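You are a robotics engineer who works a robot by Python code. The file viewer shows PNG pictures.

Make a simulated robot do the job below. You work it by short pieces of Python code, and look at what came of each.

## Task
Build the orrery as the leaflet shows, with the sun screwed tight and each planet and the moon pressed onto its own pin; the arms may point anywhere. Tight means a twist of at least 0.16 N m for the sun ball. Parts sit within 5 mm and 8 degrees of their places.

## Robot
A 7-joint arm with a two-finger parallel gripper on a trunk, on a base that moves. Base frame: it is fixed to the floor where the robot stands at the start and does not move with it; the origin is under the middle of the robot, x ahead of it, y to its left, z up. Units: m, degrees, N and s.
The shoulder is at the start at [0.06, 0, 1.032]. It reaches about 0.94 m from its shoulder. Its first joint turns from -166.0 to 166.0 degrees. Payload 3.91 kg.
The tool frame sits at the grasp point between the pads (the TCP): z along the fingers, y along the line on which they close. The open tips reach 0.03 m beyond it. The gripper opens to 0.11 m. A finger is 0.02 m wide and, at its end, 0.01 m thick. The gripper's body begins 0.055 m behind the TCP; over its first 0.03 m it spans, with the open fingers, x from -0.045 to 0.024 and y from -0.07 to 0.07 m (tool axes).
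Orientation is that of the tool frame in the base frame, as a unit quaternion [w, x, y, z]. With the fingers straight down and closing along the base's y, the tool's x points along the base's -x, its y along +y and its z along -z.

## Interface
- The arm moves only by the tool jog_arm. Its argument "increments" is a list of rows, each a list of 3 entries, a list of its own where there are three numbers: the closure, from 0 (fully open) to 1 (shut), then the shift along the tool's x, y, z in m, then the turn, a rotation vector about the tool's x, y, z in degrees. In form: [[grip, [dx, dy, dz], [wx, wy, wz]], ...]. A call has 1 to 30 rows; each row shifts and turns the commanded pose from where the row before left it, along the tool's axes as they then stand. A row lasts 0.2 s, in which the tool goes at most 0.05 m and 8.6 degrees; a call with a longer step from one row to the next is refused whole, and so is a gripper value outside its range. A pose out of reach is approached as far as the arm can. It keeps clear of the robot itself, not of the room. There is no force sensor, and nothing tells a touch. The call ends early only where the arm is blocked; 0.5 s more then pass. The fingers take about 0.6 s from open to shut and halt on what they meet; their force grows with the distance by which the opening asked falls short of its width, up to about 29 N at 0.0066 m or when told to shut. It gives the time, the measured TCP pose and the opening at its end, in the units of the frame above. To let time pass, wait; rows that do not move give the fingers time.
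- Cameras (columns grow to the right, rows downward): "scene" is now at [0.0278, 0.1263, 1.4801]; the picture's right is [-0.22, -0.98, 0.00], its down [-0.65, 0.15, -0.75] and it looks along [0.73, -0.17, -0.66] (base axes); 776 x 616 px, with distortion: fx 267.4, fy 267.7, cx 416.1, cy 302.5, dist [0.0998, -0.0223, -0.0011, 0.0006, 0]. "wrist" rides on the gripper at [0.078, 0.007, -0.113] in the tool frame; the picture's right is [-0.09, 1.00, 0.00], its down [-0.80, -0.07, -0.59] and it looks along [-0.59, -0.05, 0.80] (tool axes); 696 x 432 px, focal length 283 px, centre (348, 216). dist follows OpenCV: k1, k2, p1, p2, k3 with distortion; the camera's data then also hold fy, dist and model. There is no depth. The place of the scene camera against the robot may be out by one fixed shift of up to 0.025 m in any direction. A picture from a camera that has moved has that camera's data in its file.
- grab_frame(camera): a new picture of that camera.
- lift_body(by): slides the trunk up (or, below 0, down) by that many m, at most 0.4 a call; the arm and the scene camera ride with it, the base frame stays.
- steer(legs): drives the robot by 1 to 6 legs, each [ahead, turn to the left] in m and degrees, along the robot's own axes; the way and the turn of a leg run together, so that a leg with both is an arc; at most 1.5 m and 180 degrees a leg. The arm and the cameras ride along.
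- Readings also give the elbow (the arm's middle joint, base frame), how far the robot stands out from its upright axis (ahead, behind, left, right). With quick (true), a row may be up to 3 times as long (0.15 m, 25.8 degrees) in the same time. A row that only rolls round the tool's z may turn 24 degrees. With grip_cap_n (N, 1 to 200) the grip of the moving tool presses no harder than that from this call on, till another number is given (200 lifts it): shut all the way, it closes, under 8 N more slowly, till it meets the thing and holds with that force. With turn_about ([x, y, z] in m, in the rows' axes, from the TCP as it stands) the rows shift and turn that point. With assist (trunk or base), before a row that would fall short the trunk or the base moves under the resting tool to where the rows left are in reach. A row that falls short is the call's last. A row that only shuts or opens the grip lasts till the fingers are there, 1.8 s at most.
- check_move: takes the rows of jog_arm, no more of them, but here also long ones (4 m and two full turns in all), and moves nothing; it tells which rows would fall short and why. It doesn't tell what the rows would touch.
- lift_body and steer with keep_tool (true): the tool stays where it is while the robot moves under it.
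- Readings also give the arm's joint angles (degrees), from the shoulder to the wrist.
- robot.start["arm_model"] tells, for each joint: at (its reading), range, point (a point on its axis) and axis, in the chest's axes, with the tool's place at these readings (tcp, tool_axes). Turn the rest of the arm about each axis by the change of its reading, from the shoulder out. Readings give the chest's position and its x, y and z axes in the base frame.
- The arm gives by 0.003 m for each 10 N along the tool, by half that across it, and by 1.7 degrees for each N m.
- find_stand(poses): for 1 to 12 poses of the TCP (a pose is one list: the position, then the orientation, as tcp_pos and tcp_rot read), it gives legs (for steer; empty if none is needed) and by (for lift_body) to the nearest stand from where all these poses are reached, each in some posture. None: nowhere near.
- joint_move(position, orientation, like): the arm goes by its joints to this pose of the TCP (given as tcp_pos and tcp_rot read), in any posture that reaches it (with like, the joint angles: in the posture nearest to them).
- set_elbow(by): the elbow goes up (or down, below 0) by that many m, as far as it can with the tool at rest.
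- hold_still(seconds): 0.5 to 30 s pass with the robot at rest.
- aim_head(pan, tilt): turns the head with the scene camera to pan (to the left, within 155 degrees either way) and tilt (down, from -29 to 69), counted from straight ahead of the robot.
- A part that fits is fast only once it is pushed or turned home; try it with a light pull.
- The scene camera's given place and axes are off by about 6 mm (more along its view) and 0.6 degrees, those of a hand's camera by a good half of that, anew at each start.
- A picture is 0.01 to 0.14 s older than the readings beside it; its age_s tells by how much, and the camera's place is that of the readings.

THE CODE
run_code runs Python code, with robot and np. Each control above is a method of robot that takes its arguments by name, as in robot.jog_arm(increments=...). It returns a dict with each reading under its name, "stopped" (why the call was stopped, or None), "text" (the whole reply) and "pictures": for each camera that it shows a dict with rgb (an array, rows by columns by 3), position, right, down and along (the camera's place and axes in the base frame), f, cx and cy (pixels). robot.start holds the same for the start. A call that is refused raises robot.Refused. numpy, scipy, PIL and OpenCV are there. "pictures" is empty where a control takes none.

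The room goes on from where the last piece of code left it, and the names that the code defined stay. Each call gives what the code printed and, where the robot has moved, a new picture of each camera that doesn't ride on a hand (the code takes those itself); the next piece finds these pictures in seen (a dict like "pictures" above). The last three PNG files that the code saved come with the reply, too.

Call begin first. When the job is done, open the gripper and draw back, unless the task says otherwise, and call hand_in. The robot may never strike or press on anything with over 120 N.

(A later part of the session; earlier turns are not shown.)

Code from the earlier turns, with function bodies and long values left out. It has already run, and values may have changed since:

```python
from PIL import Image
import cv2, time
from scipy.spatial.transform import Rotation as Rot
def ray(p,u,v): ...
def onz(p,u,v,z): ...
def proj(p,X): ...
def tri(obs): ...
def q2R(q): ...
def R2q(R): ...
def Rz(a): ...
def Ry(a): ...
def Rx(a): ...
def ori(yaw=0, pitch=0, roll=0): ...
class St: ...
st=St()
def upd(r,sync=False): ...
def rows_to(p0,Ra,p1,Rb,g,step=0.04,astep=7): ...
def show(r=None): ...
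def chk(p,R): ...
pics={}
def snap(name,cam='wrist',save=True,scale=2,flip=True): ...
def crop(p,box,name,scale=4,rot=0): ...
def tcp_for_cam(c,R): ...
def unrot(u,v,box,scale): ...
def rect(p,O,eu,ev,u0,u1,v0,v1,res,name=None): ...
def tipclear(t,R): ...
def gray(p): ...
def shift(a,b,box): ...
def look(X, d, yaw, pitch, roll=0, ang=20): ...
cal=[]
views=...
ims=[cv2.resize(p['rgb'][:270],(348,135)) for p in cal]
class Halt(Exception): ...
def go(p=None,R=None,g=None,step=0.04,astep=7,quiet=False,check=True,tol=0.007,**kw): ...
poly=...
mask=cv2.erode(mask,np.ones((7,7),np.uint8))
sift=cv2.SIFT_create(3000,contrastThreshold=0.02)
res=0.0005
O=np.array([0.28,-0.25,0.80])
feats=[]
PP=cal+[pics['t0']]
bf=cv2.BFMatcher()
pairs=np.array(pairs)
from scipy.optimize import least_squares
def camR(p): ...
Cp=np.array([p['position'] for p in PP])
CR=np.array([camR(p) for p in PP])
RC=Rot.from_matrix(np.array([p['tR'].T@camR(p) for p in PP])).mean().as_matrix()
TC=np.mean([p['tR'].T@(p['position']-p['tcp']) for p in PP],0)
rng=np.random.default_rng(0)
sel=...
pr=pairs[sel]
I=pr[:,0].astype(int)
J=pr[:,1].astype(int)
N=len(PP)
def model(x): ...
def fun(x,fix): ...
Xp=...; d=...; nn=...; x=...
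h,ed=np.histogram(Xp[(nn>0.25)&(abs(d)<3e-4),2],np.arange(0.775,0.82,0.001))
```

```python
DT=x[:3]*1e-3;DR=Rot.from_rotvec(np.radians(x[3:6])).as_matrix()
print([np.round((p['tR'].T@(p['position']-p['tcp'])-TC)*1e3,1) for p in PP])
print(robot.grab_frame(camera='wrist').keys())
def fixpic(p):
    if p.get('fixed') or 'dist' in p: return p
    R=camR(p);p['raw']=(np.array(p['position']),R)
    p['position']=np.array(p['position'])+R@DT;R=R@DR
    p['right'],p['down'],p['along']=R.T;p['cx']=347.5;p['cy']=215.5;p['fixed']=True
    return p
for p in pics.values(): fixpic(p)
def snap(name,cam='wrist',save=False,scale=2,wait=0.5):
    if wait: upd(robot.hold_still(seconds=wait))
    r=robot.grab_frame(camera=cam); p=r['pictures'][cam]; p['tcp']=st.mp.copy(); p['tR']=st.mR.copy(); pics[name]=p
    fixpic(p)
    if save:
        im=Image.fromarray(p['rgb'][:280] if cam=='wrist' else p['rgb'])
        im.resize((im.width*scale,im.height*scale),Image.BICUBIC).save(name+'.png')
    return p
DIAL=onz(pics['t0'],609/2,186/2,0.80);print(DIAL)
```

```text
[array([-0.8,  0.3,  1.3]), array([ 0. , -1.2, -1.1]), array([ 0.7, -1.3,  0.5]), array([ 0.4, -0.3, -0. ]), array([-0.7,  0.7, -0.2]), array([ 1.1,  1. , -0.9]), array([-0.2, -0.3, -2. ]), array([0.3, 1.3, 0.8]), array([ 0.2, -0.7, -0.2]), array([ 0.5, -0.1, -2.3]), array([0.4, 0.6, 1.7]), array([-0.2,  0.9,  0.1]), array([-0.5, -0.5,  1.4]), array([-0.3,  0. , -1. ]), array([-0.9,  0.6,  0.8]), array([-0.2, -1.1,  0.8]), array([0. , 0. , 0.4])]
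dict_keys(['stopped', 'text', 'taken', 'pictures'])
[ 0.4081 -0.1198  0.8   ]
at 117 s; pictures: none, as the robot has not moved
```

```python
t,R=look(DIAL,0.22,0,0)
go(t,R)
ref=snap('t1',wait=1)
def ptcp(p):
    C,Rc=p['raw'];Rt=Rc@RC.T
    return C-Rt@TC,Rt
def measure(p):
    box=(250,40,420,190);sh=shift(ref,p,box)
    uv=np.array([335,115.])
    X=onz(ref,*uv,0.8);X2=onz(p,*(uv+sh),0.8)
    return sh,(X2-X)[:2]*1e3
for d in [0,0,0,(.001,0,0),(.001,0,0),(-.001,0,0),(-.001,0,0),(0,.001,0),(0,.001,0),(0,-.001,0),(0,-.001,0),(0,0,-.001),(0,0,-.001),(0,0,.02),0,(0,0,-.02),0,0]:
    if d!=0: go(st.p+d,quiet=True)
    p=snap('t')
    sh,ex=measure(p)
    print(st.last['time_s'],d,'read',np.round((st.mp-st.p)*1e3,1),'pic',np.round((ptcp(p)[0]-st.p)*1e3,1),'px',np.round(sh,2),'pic-err',np.round(ex,2))
```

```text
t 118.3 tcp [ 0.4113 -0.1271  0.8971] err mm [0.5 0.6 3.3] rot err [-0.11  0.    0.23] gap 0.1101 q [25.6, 18.6, 6.4, 129.6, -4.3, 31.9, -16.0] stop None
119.8 0 read [-0.2 -0.1  3. ] pic [-0.7  0.2  3.5] px [0.01 0.02] pic-err [-0.    0.01]
120.3 0 read [-0.2 -0.1  3. ] pic [-0.7  0.2  3.5] px [0.   0.01] pic-err [-0.01  0.  ]
120.8 0 read [-0.2 -0.1  3. ] pic [-0.7  0.2  3.5] px [0.01 0.02] pic-err [-0.    0.01]
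121.6 (0.001, 0, 0) read [1.4 0.2 4. ] pic [ 0.1 -0.   3.9] px [-0.28 -1.42] pic-err [ 0.89 -0.34]
122.6 (0.001, 0, 0) read [-0.3  1.1  3.3] pic [-0.5  0.4  4.5] px [-0.62 -3.47] pic-err [ 0.1  -0.05]
123.6 (-0.001, 0, 0) read [1.  0.6 1.8] pic [ 2.1 -0.1  2.5] px [-0.5  -1.67] pic-err [ 2.55 -0.42]
124.6 (-0.001, 0, 0) read [0.2 1.6 2.4] pic [0.8 1.  3. ] px [-0.28 -0.31] pic-err [1.26 0.96]
125.7 (0, 0.001, 0) read [-0.2 -0.   2.2] pic [0.4 1.  3.1] px [-1.57 -0.61] pic-err [0.63 0.94]
126.7 (0, 0.001, 0) read [-0.3  1.3  3. ] pic [0.2 1.2 3.6] px [-2.99 -0.56] pic-err [0.3  0.86]
127.6 (0, -0.001, 0) read [0.9 1.4 2.7] pic [-0.9  0.9  3.4] px [-1.62 -0.67] pic-err [-0.69  0.67]
128.6 (0, -0.001, 0) read [0.4 1.1 3.1] pic [ 0.8 -0.6  3.3] px [-0.33 -0.82] pic-err [ 0.96 -0.99]
129.4 (0, 0, -0.001) read [1.3 1.2 2.7] pic [1.5 1.4 2.1] px [-0.51 -0.43] pic-err [1.13 1.08]
130.3 (0, 0, -0.001) read [0.  1.7 1.8] pic [-0.1 -0.9  3. ] px [-0.68 -0.08] pic-err [ 0.03 -1.25]
131.5 (0, 0, 0.02) read [-1.1  0.3  3.8] pic [-1.4  0.5  3.1] px [ 4.52 -5.44] pic-err [0.67 3.21]
132.0 0 read [-1.   0.3  3.7] pic [-1.3  0.5  3. ] px [ 4.45 -5.61] pic-err [0.61 3.17]
133.1 (0, 0, -0.02) read [-0.3  0.8  2.1] pic [-1.2  0.6  2.7] px [-0.36  1.39] pic-err [-0.21  0.17]
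133.6 0 read [-0.4  0.8  2.1] pic [-1.2  0.6  2.7] px [-0.39  1.39] pic-err [-0.21  0.14]
134.1 0 read [-0.4  0.8  2.1] pic [-1.2  0.6  2.7] px [-0.39  1.41] pic-err [-0.2   0.14]
at 134 s; pictures: scene
```

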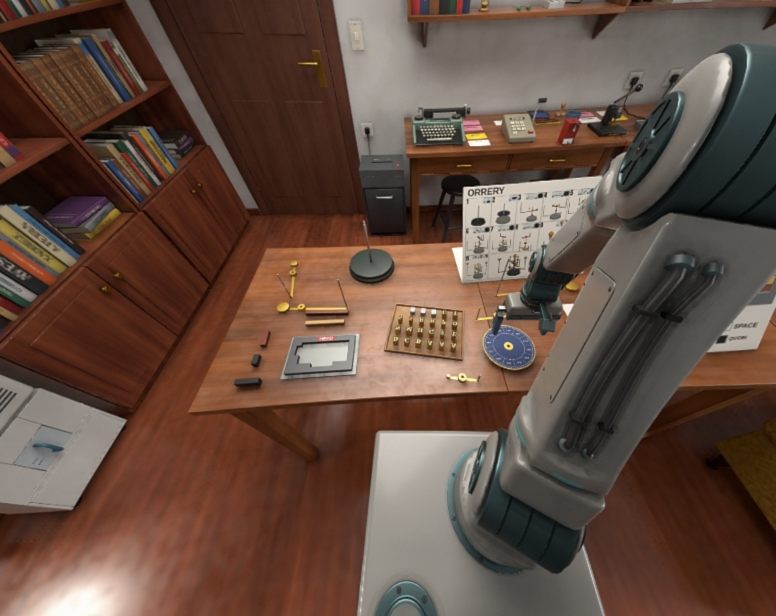

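```python
go([0.42,0.0,1.0],ori(-40,10),quiet=True)
R=ori(-80,60)
t=tcp_for_cam([0.36,0.19,0.86],R);print(t)
go(t+[0,0,0.06],R,quiet=True)
go(t,R)
p=snap('l1');crop(p,(100,0,600,220),'l1',3,180)
```

```text
[0.376  0.0539 0.871 ]
t 139.0 tcp [0.3762 0.0559 0.8712] err mm [0.2 2.  0.2] rot err [-0.51 -0.14 -0.11] gap 0.1101 q [-30.1, 38.2, 9.9, 131.2, -59.7, 71.1, 172.8] stop None
at 139 s; pictures: scene, l1.png
```

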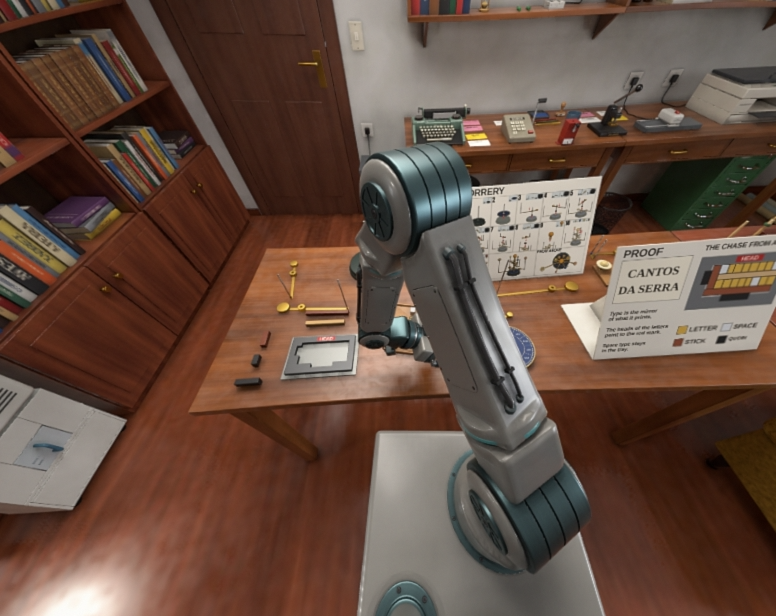

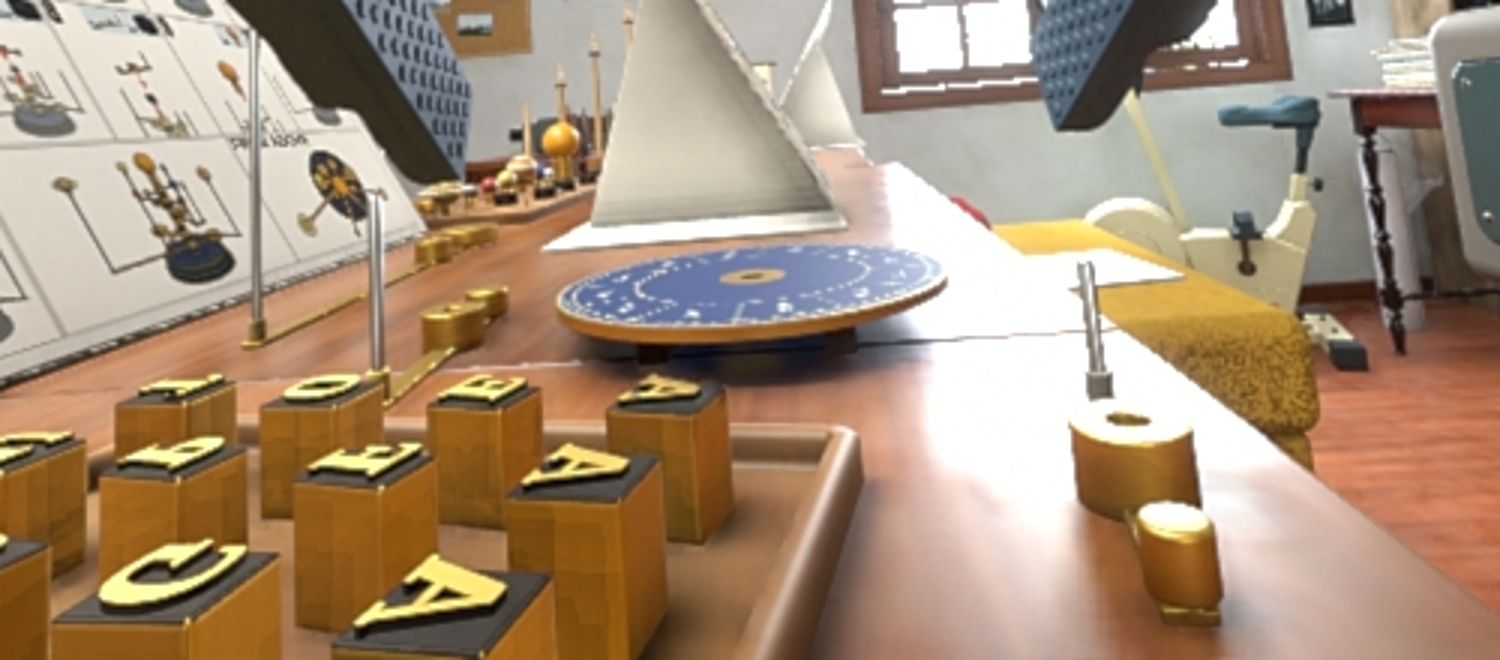

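```python
def topview(p,c,half,res,name,z=None):
    c=np.array(c,float)
    # picture up = +x, picture right = -y
    return rect(p,c,[0,-1,0],[-1,0,0],-half,half,-half,half,res,name)
topview('t1',DIAL,0.08,0.0002,'d1')
L=pics['l1']
v=DIAL-L['position'];v[2]=0;v/=np.linalg.norm(v);rt=np.cross(v,[0,0,1])
im=rect(L,DIAL,rt,[0,0,-1],-0.09,0.09,-0.03,0.05,0.00015,'d2')
```

```text
at 139 s; pictures: d1.png, d2.png
```

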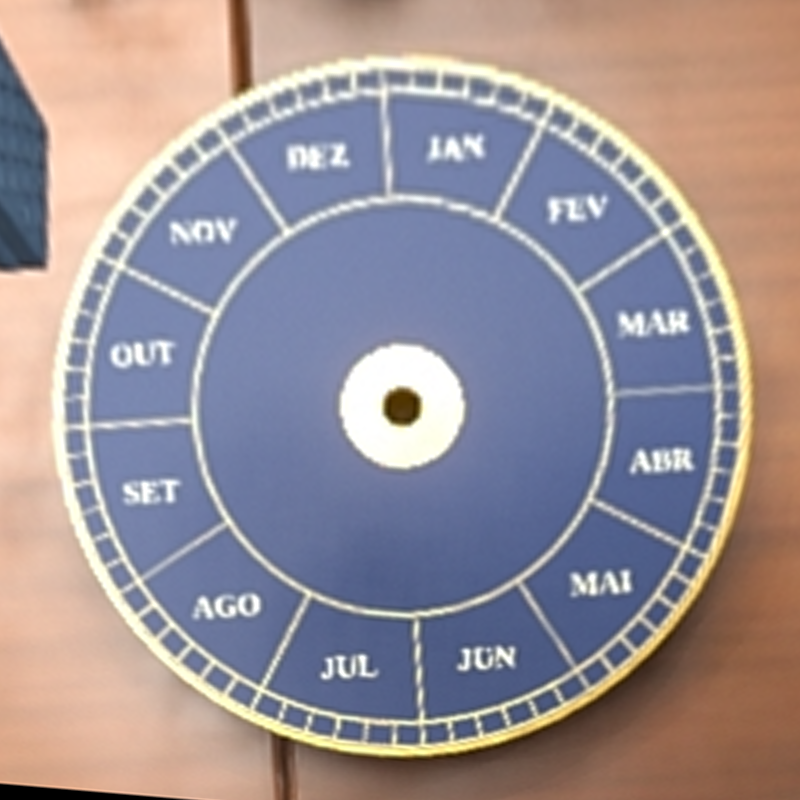

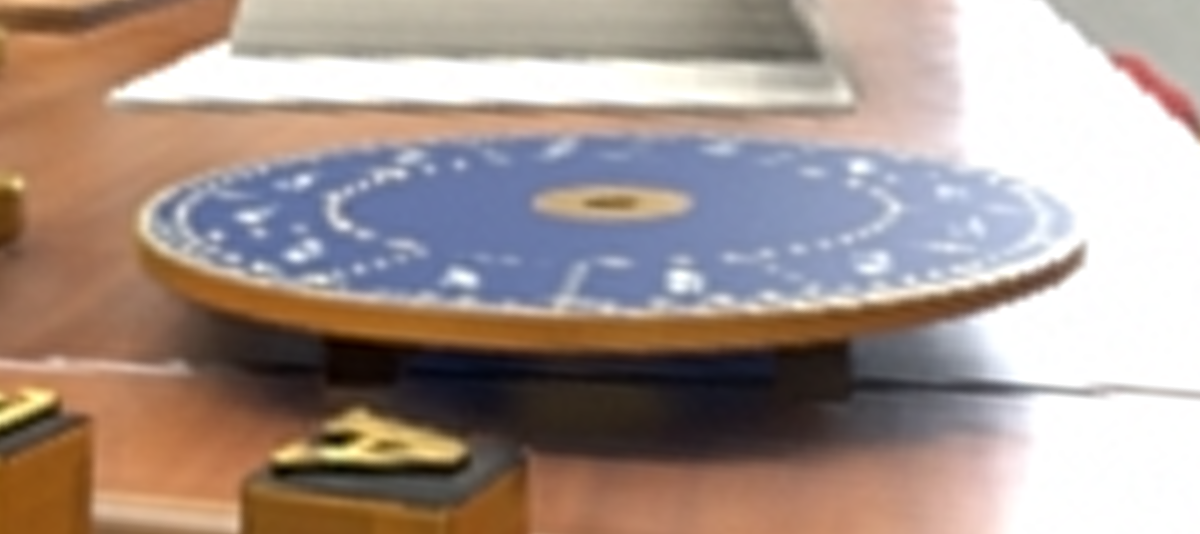

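```python
A,B=pics['s1'],pics['s2']
print('foot',tri([(A,430/2,262/2),(B,747/2,193/2)]))
tip,e=tri([(A,323/2,443/2),(B,776.5/2,372/2)]);print('tip',tip,e)
print('mars hub',tri([(A,800/2,337/2),(B,1152/2,155/2)]))
go(st.p+[0,0,0.15],quiet=True)
go([0.45,0.1,1.08],ori(-20,20),quiet=True)
t,R=look(tip,0.19,15,50,ang=22);print(t)
go(t+[0,0,0.05],R,quiet=True);go(t,R)
p=snap('s3');crop(p,(200,0,500,240),'s3',4,180)
t,R=look(tip-[0,0,0.1],0.26,15,45,ang=18);print(t)
go(t,R)
p=snap('s4');crop(p,(150,0,550,260),'s4',3,180)
```

```text
foot (array([0.7434, 0.3035, 0.8097]), [0.001436952136938236, 0.0014369521369380987])
tip [0.745  0.3038 0.9756] [0.0006223775624296187, 0.0006223775624298033]
mars hub (array([0.7043, 0.5776, 0.7913]), [0.0008606216851016528, 0.0008606216851017391])
[0.7045 0.2848 1.0214]
t 146.3 tcp [0.7055 0.2846 1.0191] err mm [ 1.  -0.2 -2.3] rot err [-0.48  0.06 -0.13] gap 0.1101 q [-31.1, 34.3, -6.7, 91.5, -47.1, 8.0, 56.3] stop None
[0.6537 0.2712 0.9688]
t 147.7 tcp [0.6543 0.2717 0.9693] err mm [0.6 0.5 0.5] rot err [-0.38 -0.    0.02] gap 0.1101 q [-38.8, 33.2, -15.2, 102.1, -47.0, 2.7, 60.2] stop None
at 148 s; pictures: scene, s3.png, s4.png
```

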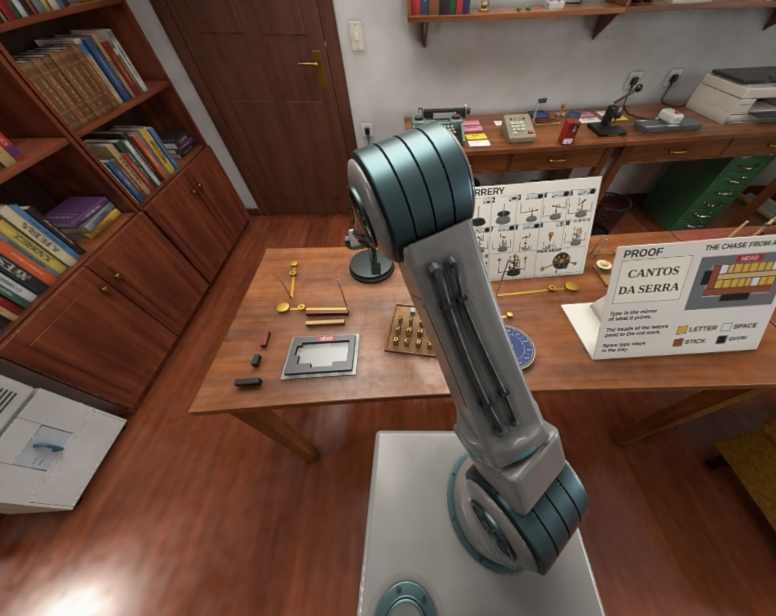

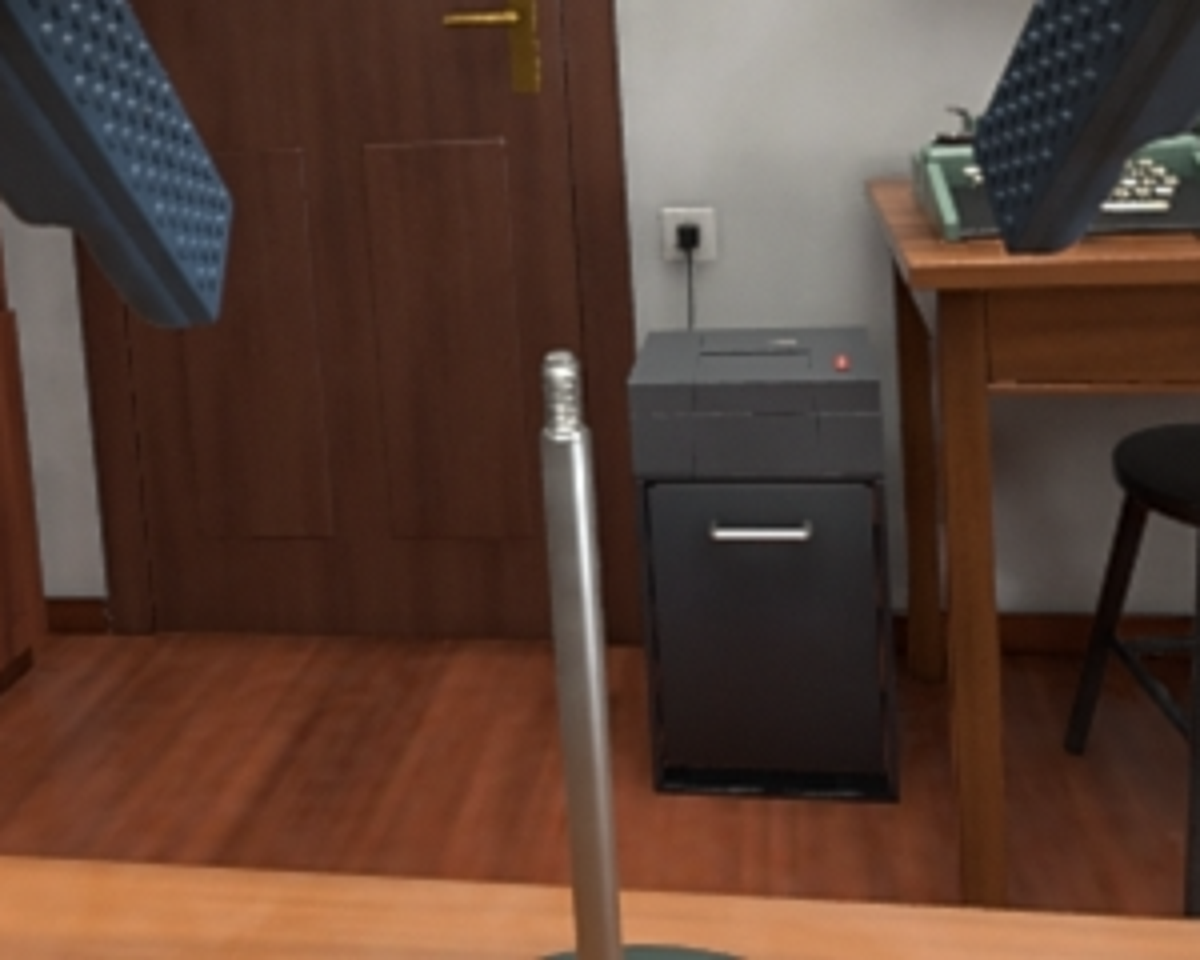

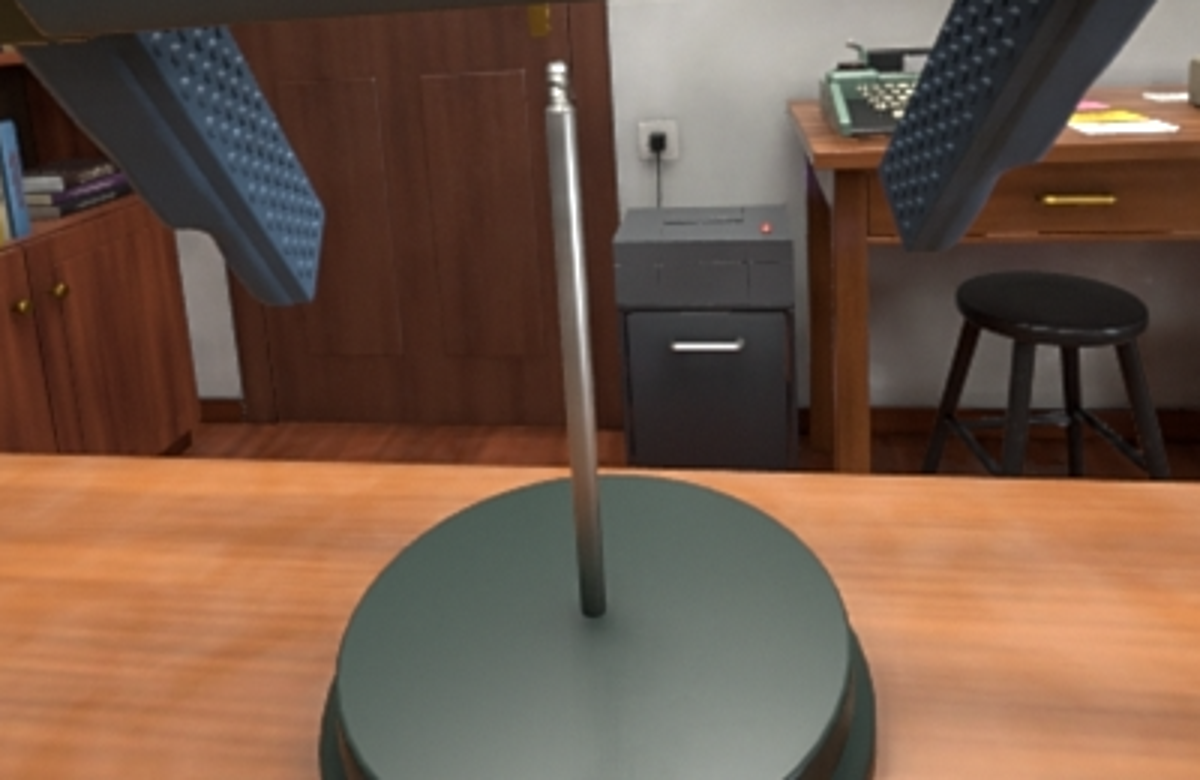

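```python
from PIL import ImageDraw
def grid(im,u0,v0,res,stepm,labu=lambda u:'%d'%round(u*1e3),labv=lambda v:'%d'%round(v*1e3)):
    I=Image.fromarray(im);d=ImageDraw.Draw(I);H,W=im.shape[:2]
    us=np.arange(np.ceil(u0/stepm),np.floor((u0+W*res)/stepm)+1)*stepm;vs=np.arange(np.ceil(v0/stepm),np.floor((v0+H*res)/stepm)+1)*stepm
    for u in us:
        X=(u-u0)/res;d.text((X+2,2),labu(u),fill=(0,255,255))
        for v in vs:
            Y=(v-v0)/res;d.line([X-2,Y,X+2,Y],fill=(0,255,255));d.line([X,Y-2,X,Y+2],fill=(0,255,255))
    for v in vs: d.text((2,(v-v0)/res-10),labv(v),fill=(0,255,255))
    return I
def side(p,X,hw,z0,z1,res,stepm=0.01):
    if isinstance(p,str): p=pics[p]
    X=np.array(X,float);v=X-p['position'];v[2]=0;v/=np.linalg.norm(v);rt=np.cross(v,[0,0,1])
    im=rect(p,[X[0],X[1],0],rt,[0,0,-1],-hw,hw,-z1,-z0,res)
    return grid(im,-hw,-z1,res,stepm,labv=lambda v:'%d'%round(-v*1e3))
def top(p,c,half,res,stepm=0.01):
    if isinstance(p,str): p=pics[p]
    c=np.array(c,float)
    im=rect(p,[0,0,c[2]],[0,-1,0],[-1,0,0],-c[1]-half,-c[1]+half,-c[0]-half,-c[0]+half,res)
    return grid(im,-c[1]-half,-c[0]-half,res,stepm,labu=lambda u:'%d'%round(-u*1e3),labv=lambda v:'%d'%round(-v*1e3))
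def cat(ims,name,vert=False):
    if vert:
        I=Image.new('RGB',(max(i.width for i in ims),sum(i.height+4 for i in ims)));y=0
        for i in ims: I.paste(i,(0,y));y+=i.height+4
    else:
        I=Image.new('RGB',(sum(i.width+4 for i in ims),max(i.height for i in ims)));x_=0
        for i in ims: I.paste(i,(x_,0));x_+=i.width+4
    if name: I.save(name+'.png')
    return I
S3,S4=pics['s3'],pics['s4']
print(tri([(A,323/2,443/2),(B,776.5/2,372/2),(S3,*unrot(560,355,(200,0,500,240),4)),(S4,*unrot(556,62,(150,0,550,260),3))]))
print(tri([(A,430/2,264/2),(B,747/2,196/2),(S4,*unrot(593,610,(150,0,550,260),3))]))
cat([side(p,tip,0.015,0.80,0.99,0.0002) for p in (A,B,S3,S4)],'m')
print(onz(pics['h2'],586,447,0),onz(pics['h2'],646,553,0),onz(pics['h2'],745,422,0.72),onz(pics['h2'],392,250,0),onz(pics['h2'],330,260,0))
```

```text
(array([0.7432, 0.3035, 0.9776]), [0.0011308412393127383, 0.0008864531755216299, 8.082849319190204e-05, 0.0009191085386479165])
(array([0.7449, 0.3037, 0.8105]), [0.0011410930761964607, 0.0012824591283953572, 0.0002047961073844831])
[-0.8701  0.1313  0.    ] [-0.9102  0.4868 -0.    ] [-0.8603  0.102   0.72  ] [-0.1425 -1.206   0.    ] [ 0.2839 -1.1873  0.    ]
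at 148 s; pictures: m.png
```

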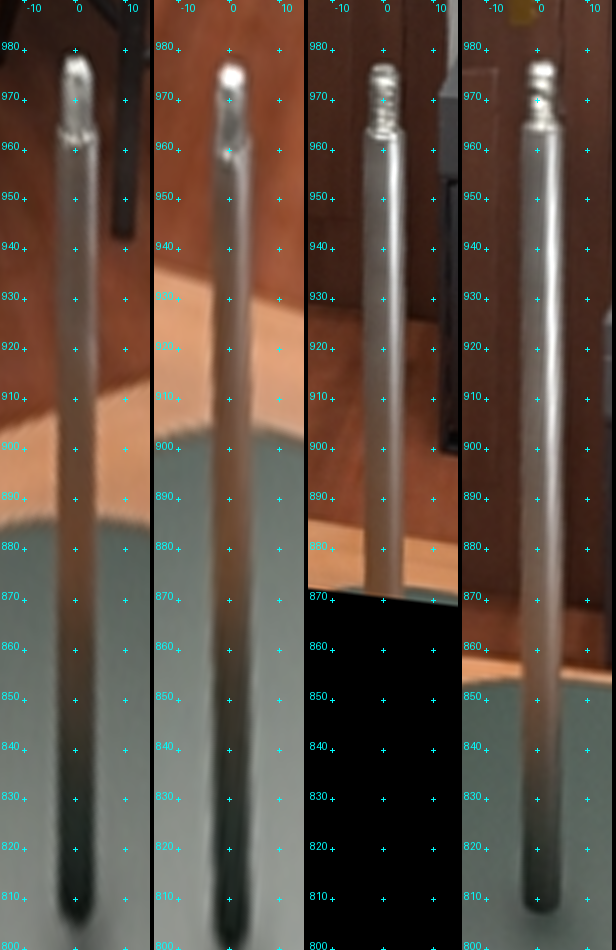

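```python
SH=np.array([0.744,0.3035,0.977])
go([0.62,0.1,1.15],ori(0,30),quiet=True)
def steer(legs,**kw):
    r=robot.steer(legs=legs,**kw);upd(r);
    if r['stopped']: print('STEER STOP',r['text'])
    upd(robot.hold_still(seconds=0.5),True);print('base',st.last['robot x, y, heading'],'tcp',st.mp);return r
def lift(by,**kw):
    r=robot.lift_body(by=by,**kw);upd(r)
    if r['stopped']: print('LIFT STOP',r['text'])
    upd(robot.hold_still(seconds=0.5),True);print('trunk',st.last['trunk travel left (down, up)'],'tcp',st.mp);return r
steer([[-0.32,0]])
R=ori(0,75)
t=tcp_for_cam([0.24,-0.12,0.80],R);print(t)
go([0.40,-0.12,1.0],ori(0,50))
go(t+[0,0,0.06],R)
go(t,R)
p=snap('l2');crop(p,(150,0,550,200),'l2',3.5,180)
```

```text
base [-0.3197, 0.0018, -0.3] tcp [0.2986 0.1032 1.1496]
[ 0.3693 -0.1278  0.8461]
t 155.0 tcp [ 0.4002 -0.1215  1.0032] err mm [ 0.2 -1.5  3.2] rot err [-0.15 -0.05  0.06] gap 0.1101 q [31.3, 33.2, 23.8, 100.1, -14.7, 0.0, -2.2] stop None
t 156.9 tcp [ 0.3695 -0.1297  0.9091] err mm [ 0.2 -1.9  3. ] rot err [ 0.  -0.3  0. ] gap 0.1101 q [32.6, 46.5, 19.5, 115.2, -17.8, -51.9, -7.7] stop None
t 157.9 tcp [ 0.3706 -0.1288  0.8487] err mm [ 1.3 -1.   2.6] rot err [ 0.   -0.37  0.  ] gap 0.1101 q [31.3, 54.8, 17.8, 112.6, -18.6, -57.3, -9.7] stop None
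at 158 s; pictures: scene, l2.png
```

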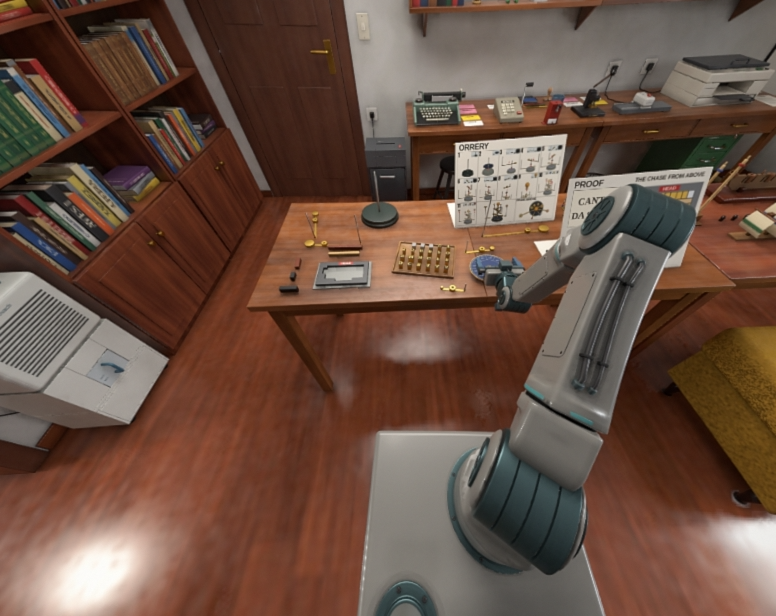

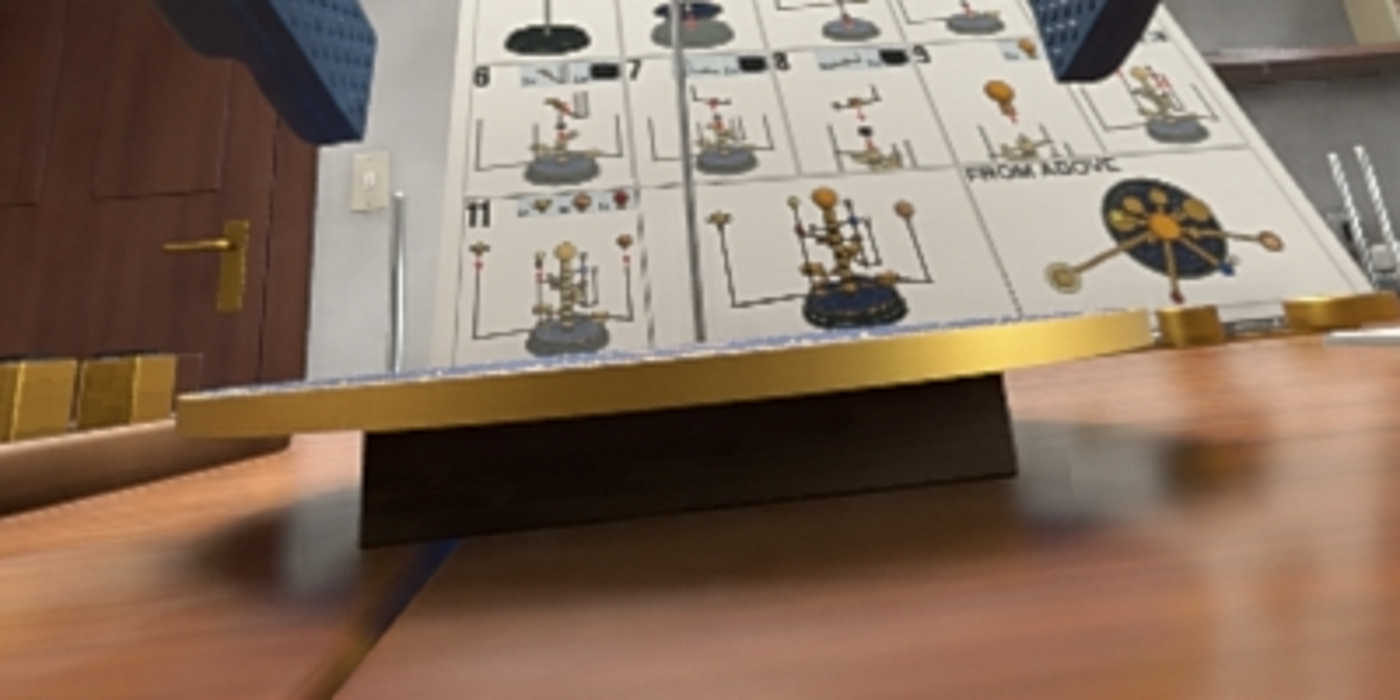

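```python
RCc=RC@DR;TCc=TC+RC@DT;print(TCc)
def intool(p):
    q=dict(p);q['position']=TCc;q['right'],q['down'],q['along']=RCc.T;return q
q=intool(pics['s2'])
im=rect(q,[0.01,0,0],[0,1,0],[0,0,-1],-0.09,0.09,-0.04,0.07,0.00015)
grid(im,-0.09,-0.04,0.00015,0.01,labv=lambda v:'%d'%round(-v*1e3)).save('f.png')
L=pics['l2']
im=rect(L,[0.338,0,0],[0,-1,0],[0,0,-1],0.06,0.18,-0.81,-0.77,0.0001)
a=grid(im,0.06,-0.81,0.0001,0.005,labu=lambda u:'%d'%round(-u*1e3),labv=lambda v:'%d'%round(-v*1e3))
im=rect(L,[0.37,0,0],[0,-1,0],[0,0,-1],0.06,0.18,-0.81,-0.77,0.0001)
b_=grid(im,0.06,-0.81,0.0001,0.005,labu=lambda u:'%d'%round(-u*1e3),labv=lambda v:'%d'%round(-v*1e3))
cat([a,b_],'m',True)
print(L['position'])
```

```text
[ 0.0815  0.0066 -0.1154]
[ 0.2385 -0.1225  0.8005]
at 158 s; pictures: f.png, m.png
```

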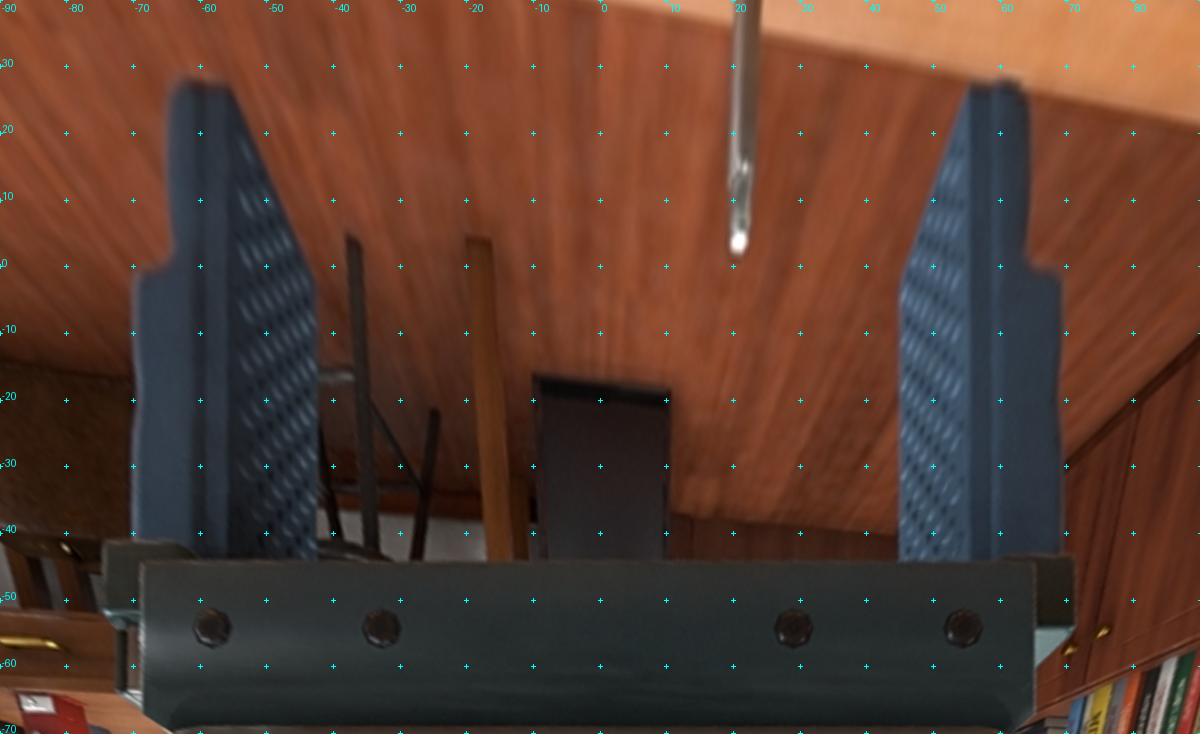

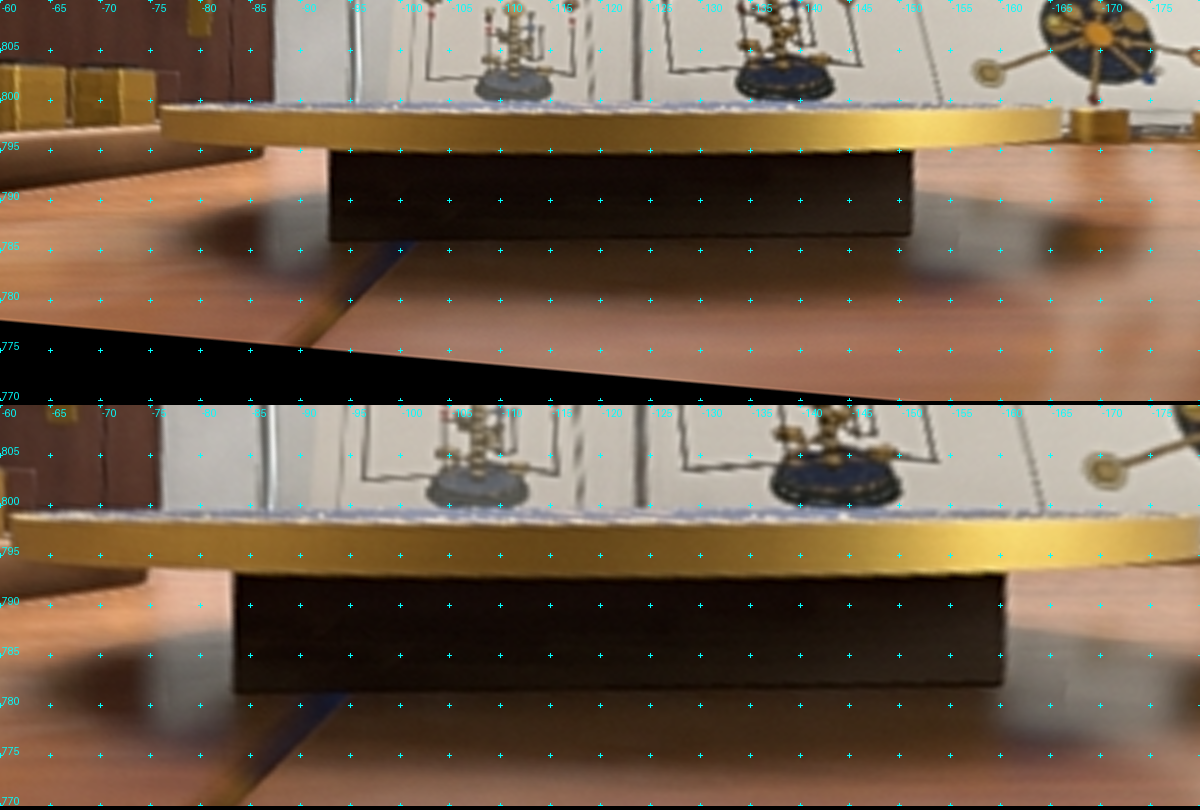

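```python
ZT=0.7815
for uv in [(569,92),(630,290),(724,598)]: print(onz(pics['b2'],*unrot(*uv,(0,0,696,300),2),ZT))
go(st.p+[0,0,0.08],quiet=True)
go([0.26,-0.12,0.93],ori(0,80),quiet=True)
Rd=ori(0,80)@Rz(90);print(Rd)
def gap2g(w): return float(np.clip(1-w/0.11,0,1))
go([0.26,-0.12,0.93],Rd,g=gap2g(0.018),astep=8)
go([0.27,-0.12,0.85],Rd)
go([0.285,-0.12,0.825],Rd)
p=snap('d3');crop(p,(130,0,560,280),'d3',3,90)
```

```text
[ 0.2819 -0.0297  0.7815]
[0.262  0.317  0.7815]
[0.251  0.5149 0.7815]
[[-0.      0.1736  0.9848]
 [ 1.      0.      0.    ]
 [-0.      0.9848 -0.1736]]
t 163.5 tcp [ 0.2601 -0.1215  0.932 ] err mm [ 0.1 -1.5  2. ] rot err [ 0.27 -0.19 -0.2 ] gap 0.0184 q [60.7, 49.3, 44.8, 135.6, -19.3, -62.4, 61.0] stop None
t 164.5 tcp [ 0.271  -0.1231  0.8509] err mm [ 1.  -3.1  0.9] rot err [ 0.1  -0.13 -0.12] gap 0.0184 q [56.8, 63.3, 39.0, 129.5, -25.0, -67.7, 56.1] stop None
t 165.1 tcp [ 0.2856 -0.1212  0.8261] err mm [ 0.6 -1.2  1.1] rot err [-0.06 -0.19 -0.05] gap 0.0184 q [54.8, 67.3, 37.7, 125.4, -26.0, -67.7, 55.8] stop None
at 166 s; pictures: scene, d3.png
```

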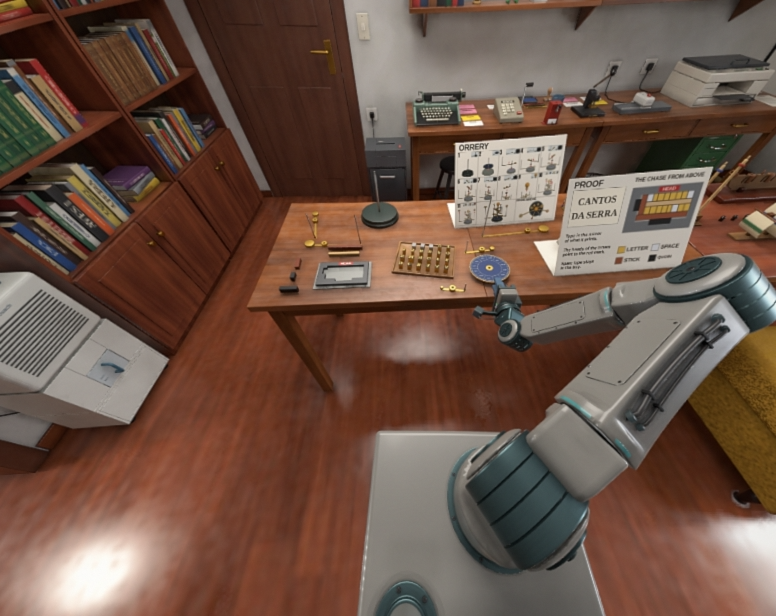

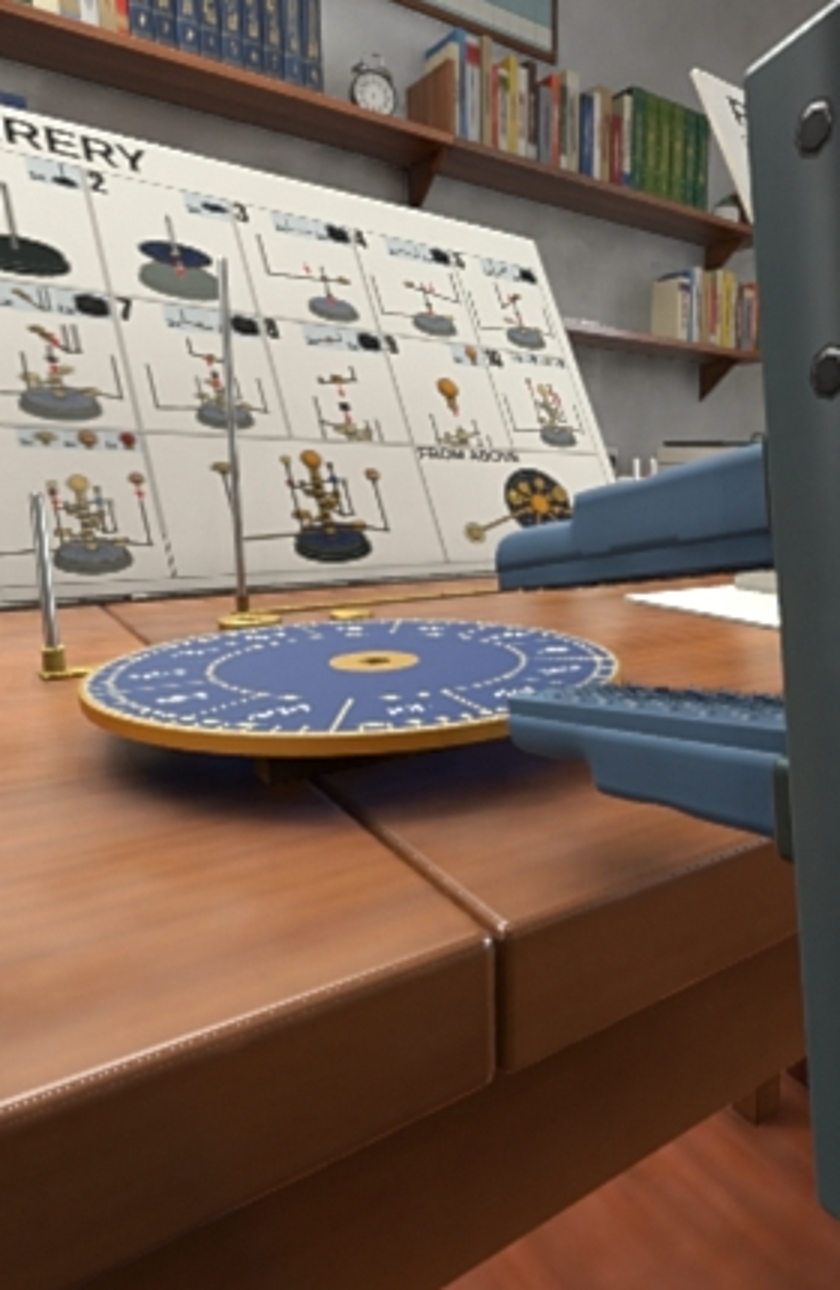

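```python
def nudge(d,R=None,**kw): return go(st.p+np.array(d,float),R,quiet=True,**kw)
def circ(c,r,n=90,ax=None):
    a=np.linspace(0,2*np.pi,n);return np.array(c)+r*np.c_[np.cos(a),np.sin(a),0*a]
def overlay(p,box,scale,curves,name=None,rot=0,col=(0,255,0)):
    if isinstance(p,str): p=pics[p]
    im=Image.fromarray(p['rgb']).crop(box);im=im.resize((int(im.width*scale),int(im.height*scale)),Image.BICUBIC);d=ImageDraw.Draw(im)
    for c in curves:
        uv=(proj(p,c)+0.5-np.array(box[:2]))*scale
        for a in uv: d.ellipse([a[0]-1,a[1]-1,a[0]+1,a[1]+1],fill=col)
    if rot: im=im.rotate(rot,expand=True)
    if name: im.save(name+'.png')
    return im
def eff(p):
    # the picture with the camera placed by the mean of both pose readings
    q=dict(p);Rt=camR(p)@RCc.T;t=p['position']-Rt@TCc
    Rm=Rot.from_matrix(np.array([Rt,p['tR']])).mean().as_matrix();tm=(t+p['tcp'])/2
    q['position']=tm+Rm@TCc;q['right'],q['down'],q['along']=(Rm@RCc).T;q['tcp']=tm;q['tR']=Rm;return q
go([0.306,-0.1185,0.808],Rd,step=0.01)
p=eff(snap('d4'));print(p['tcp'])
overlay(p,(230,30,400,240),6,[circ(DIAL-[0,0,.001],0.07),circ(DIAL-[0,0,.005],0.07),circ(DIAL-[0,0,.001],0.0125,30)],'d4',90)
im=rect(p,[0,-0.11,0],[-1,0,0],[0,0,-1],-0.38,-0.28,-0.83,-0.77,0.0001)
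grid(im,-0.38,-0.83,0.0001,0.005,labu=lambda u:'%d'%round(-u*1e3),labv=lambda v:'%d'%round(-v*1e3)).save('m.png')
```

```text
t 166.6 tcp [ 0.3073 -0.1198  0.8085] err mm [ 1.3 -1.3  0.5] rot err [ 0.05 -0.08 -0.06] gap 0.0184 q [52.7, 70.2, 37.3, 120.7, -25.9, -66.4, 56.0] stop None
[ 0.3076 -0.1201  0.8096]
at 167 s; pictures: scene, d4.png, m.png
```

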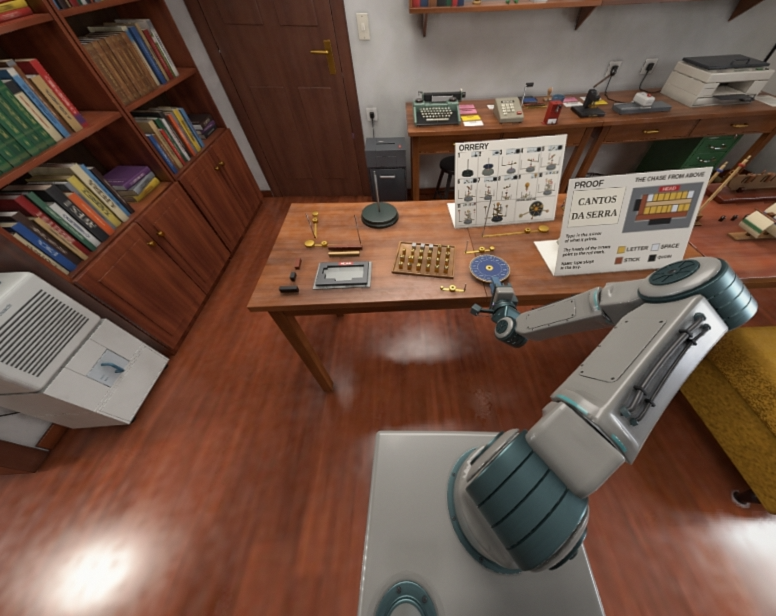

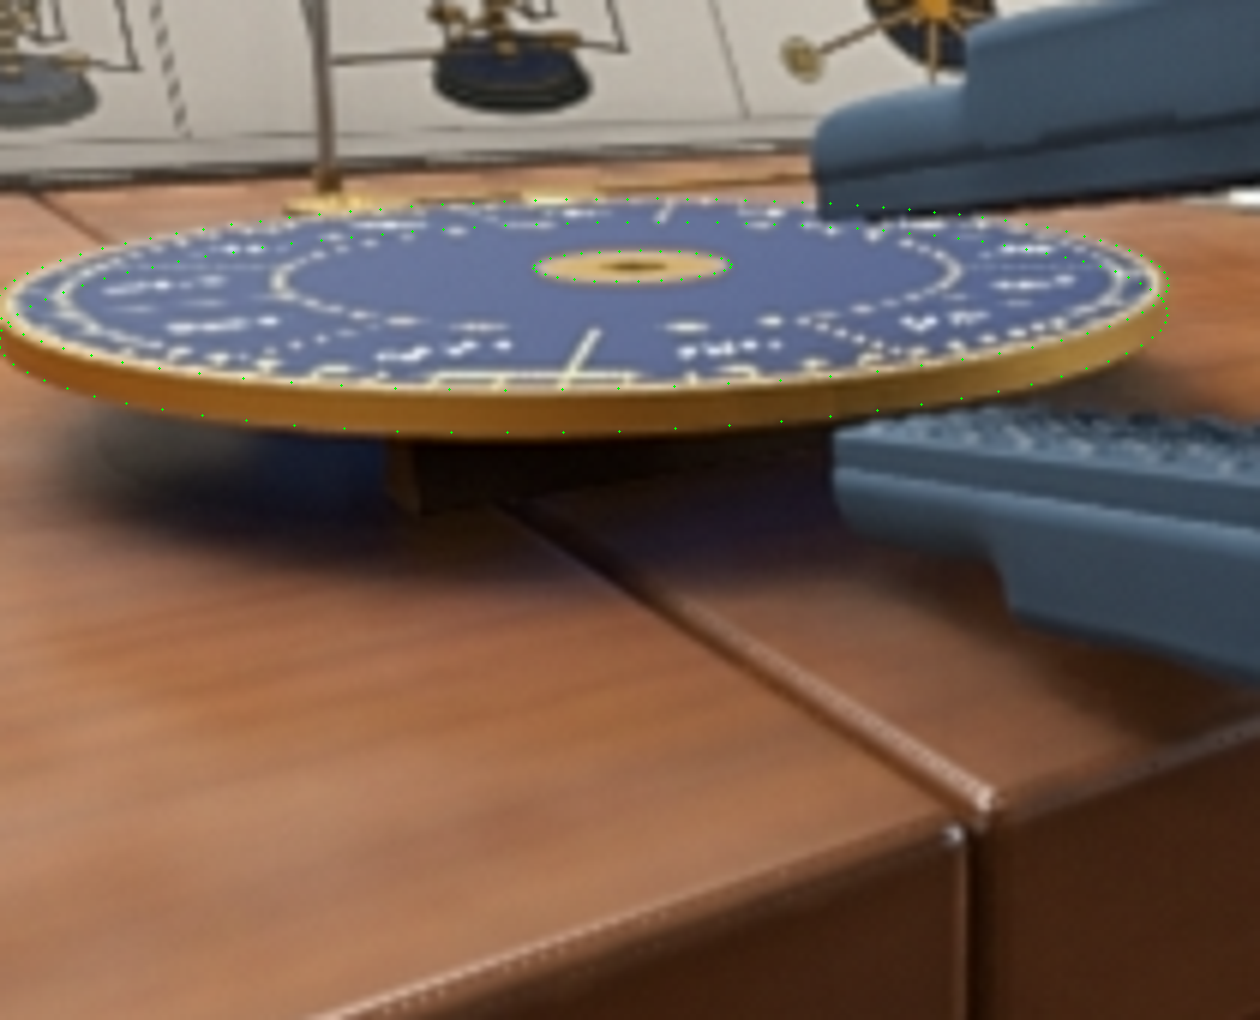

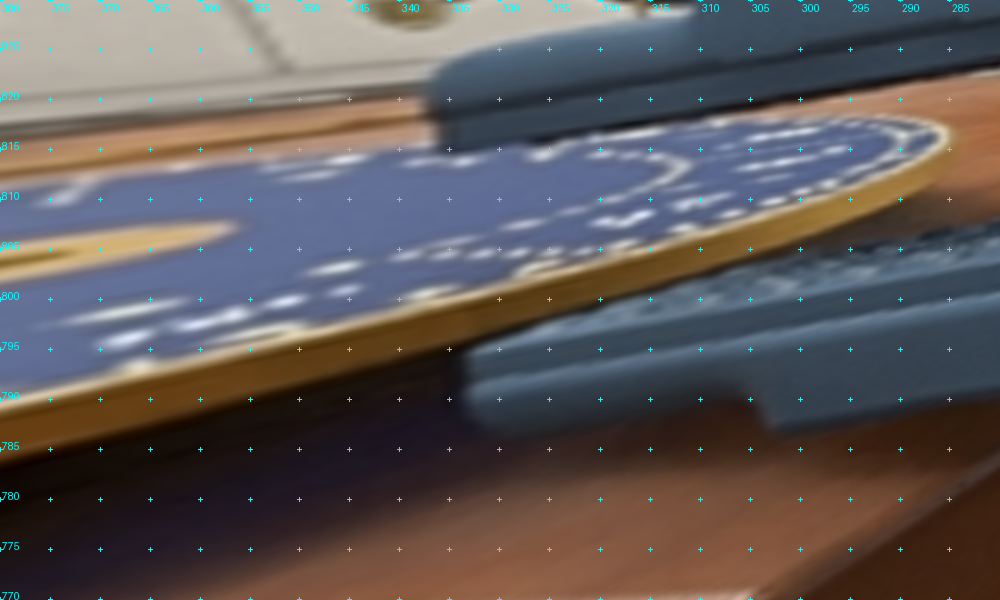

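```python
nudge([0,0,-0.0035])
nudge([0.012,0,0],step=0.004)
p1=eff(snap('d5'))
nudge([0.012,0,0],step=0.004)
p=eff(snap('d6'));print(p1['tcp'],p['tcp'])
cv=[circ(DIAL-[0,0,.001],0.07),circ(DIAL-[0,0,.005],0.07),circ(DIAL-[0,0,.001],0.0125,30)]
cat([overlay(q,(290,20,400,250),5,cv,None,90) for q in (p1,p)],'m',True)
```

```text
[ 0.3187 -0.12    0.8068] [ 0.3314 -0.1196  0.8062]
at 171 s; pictures: scene, m.png
```

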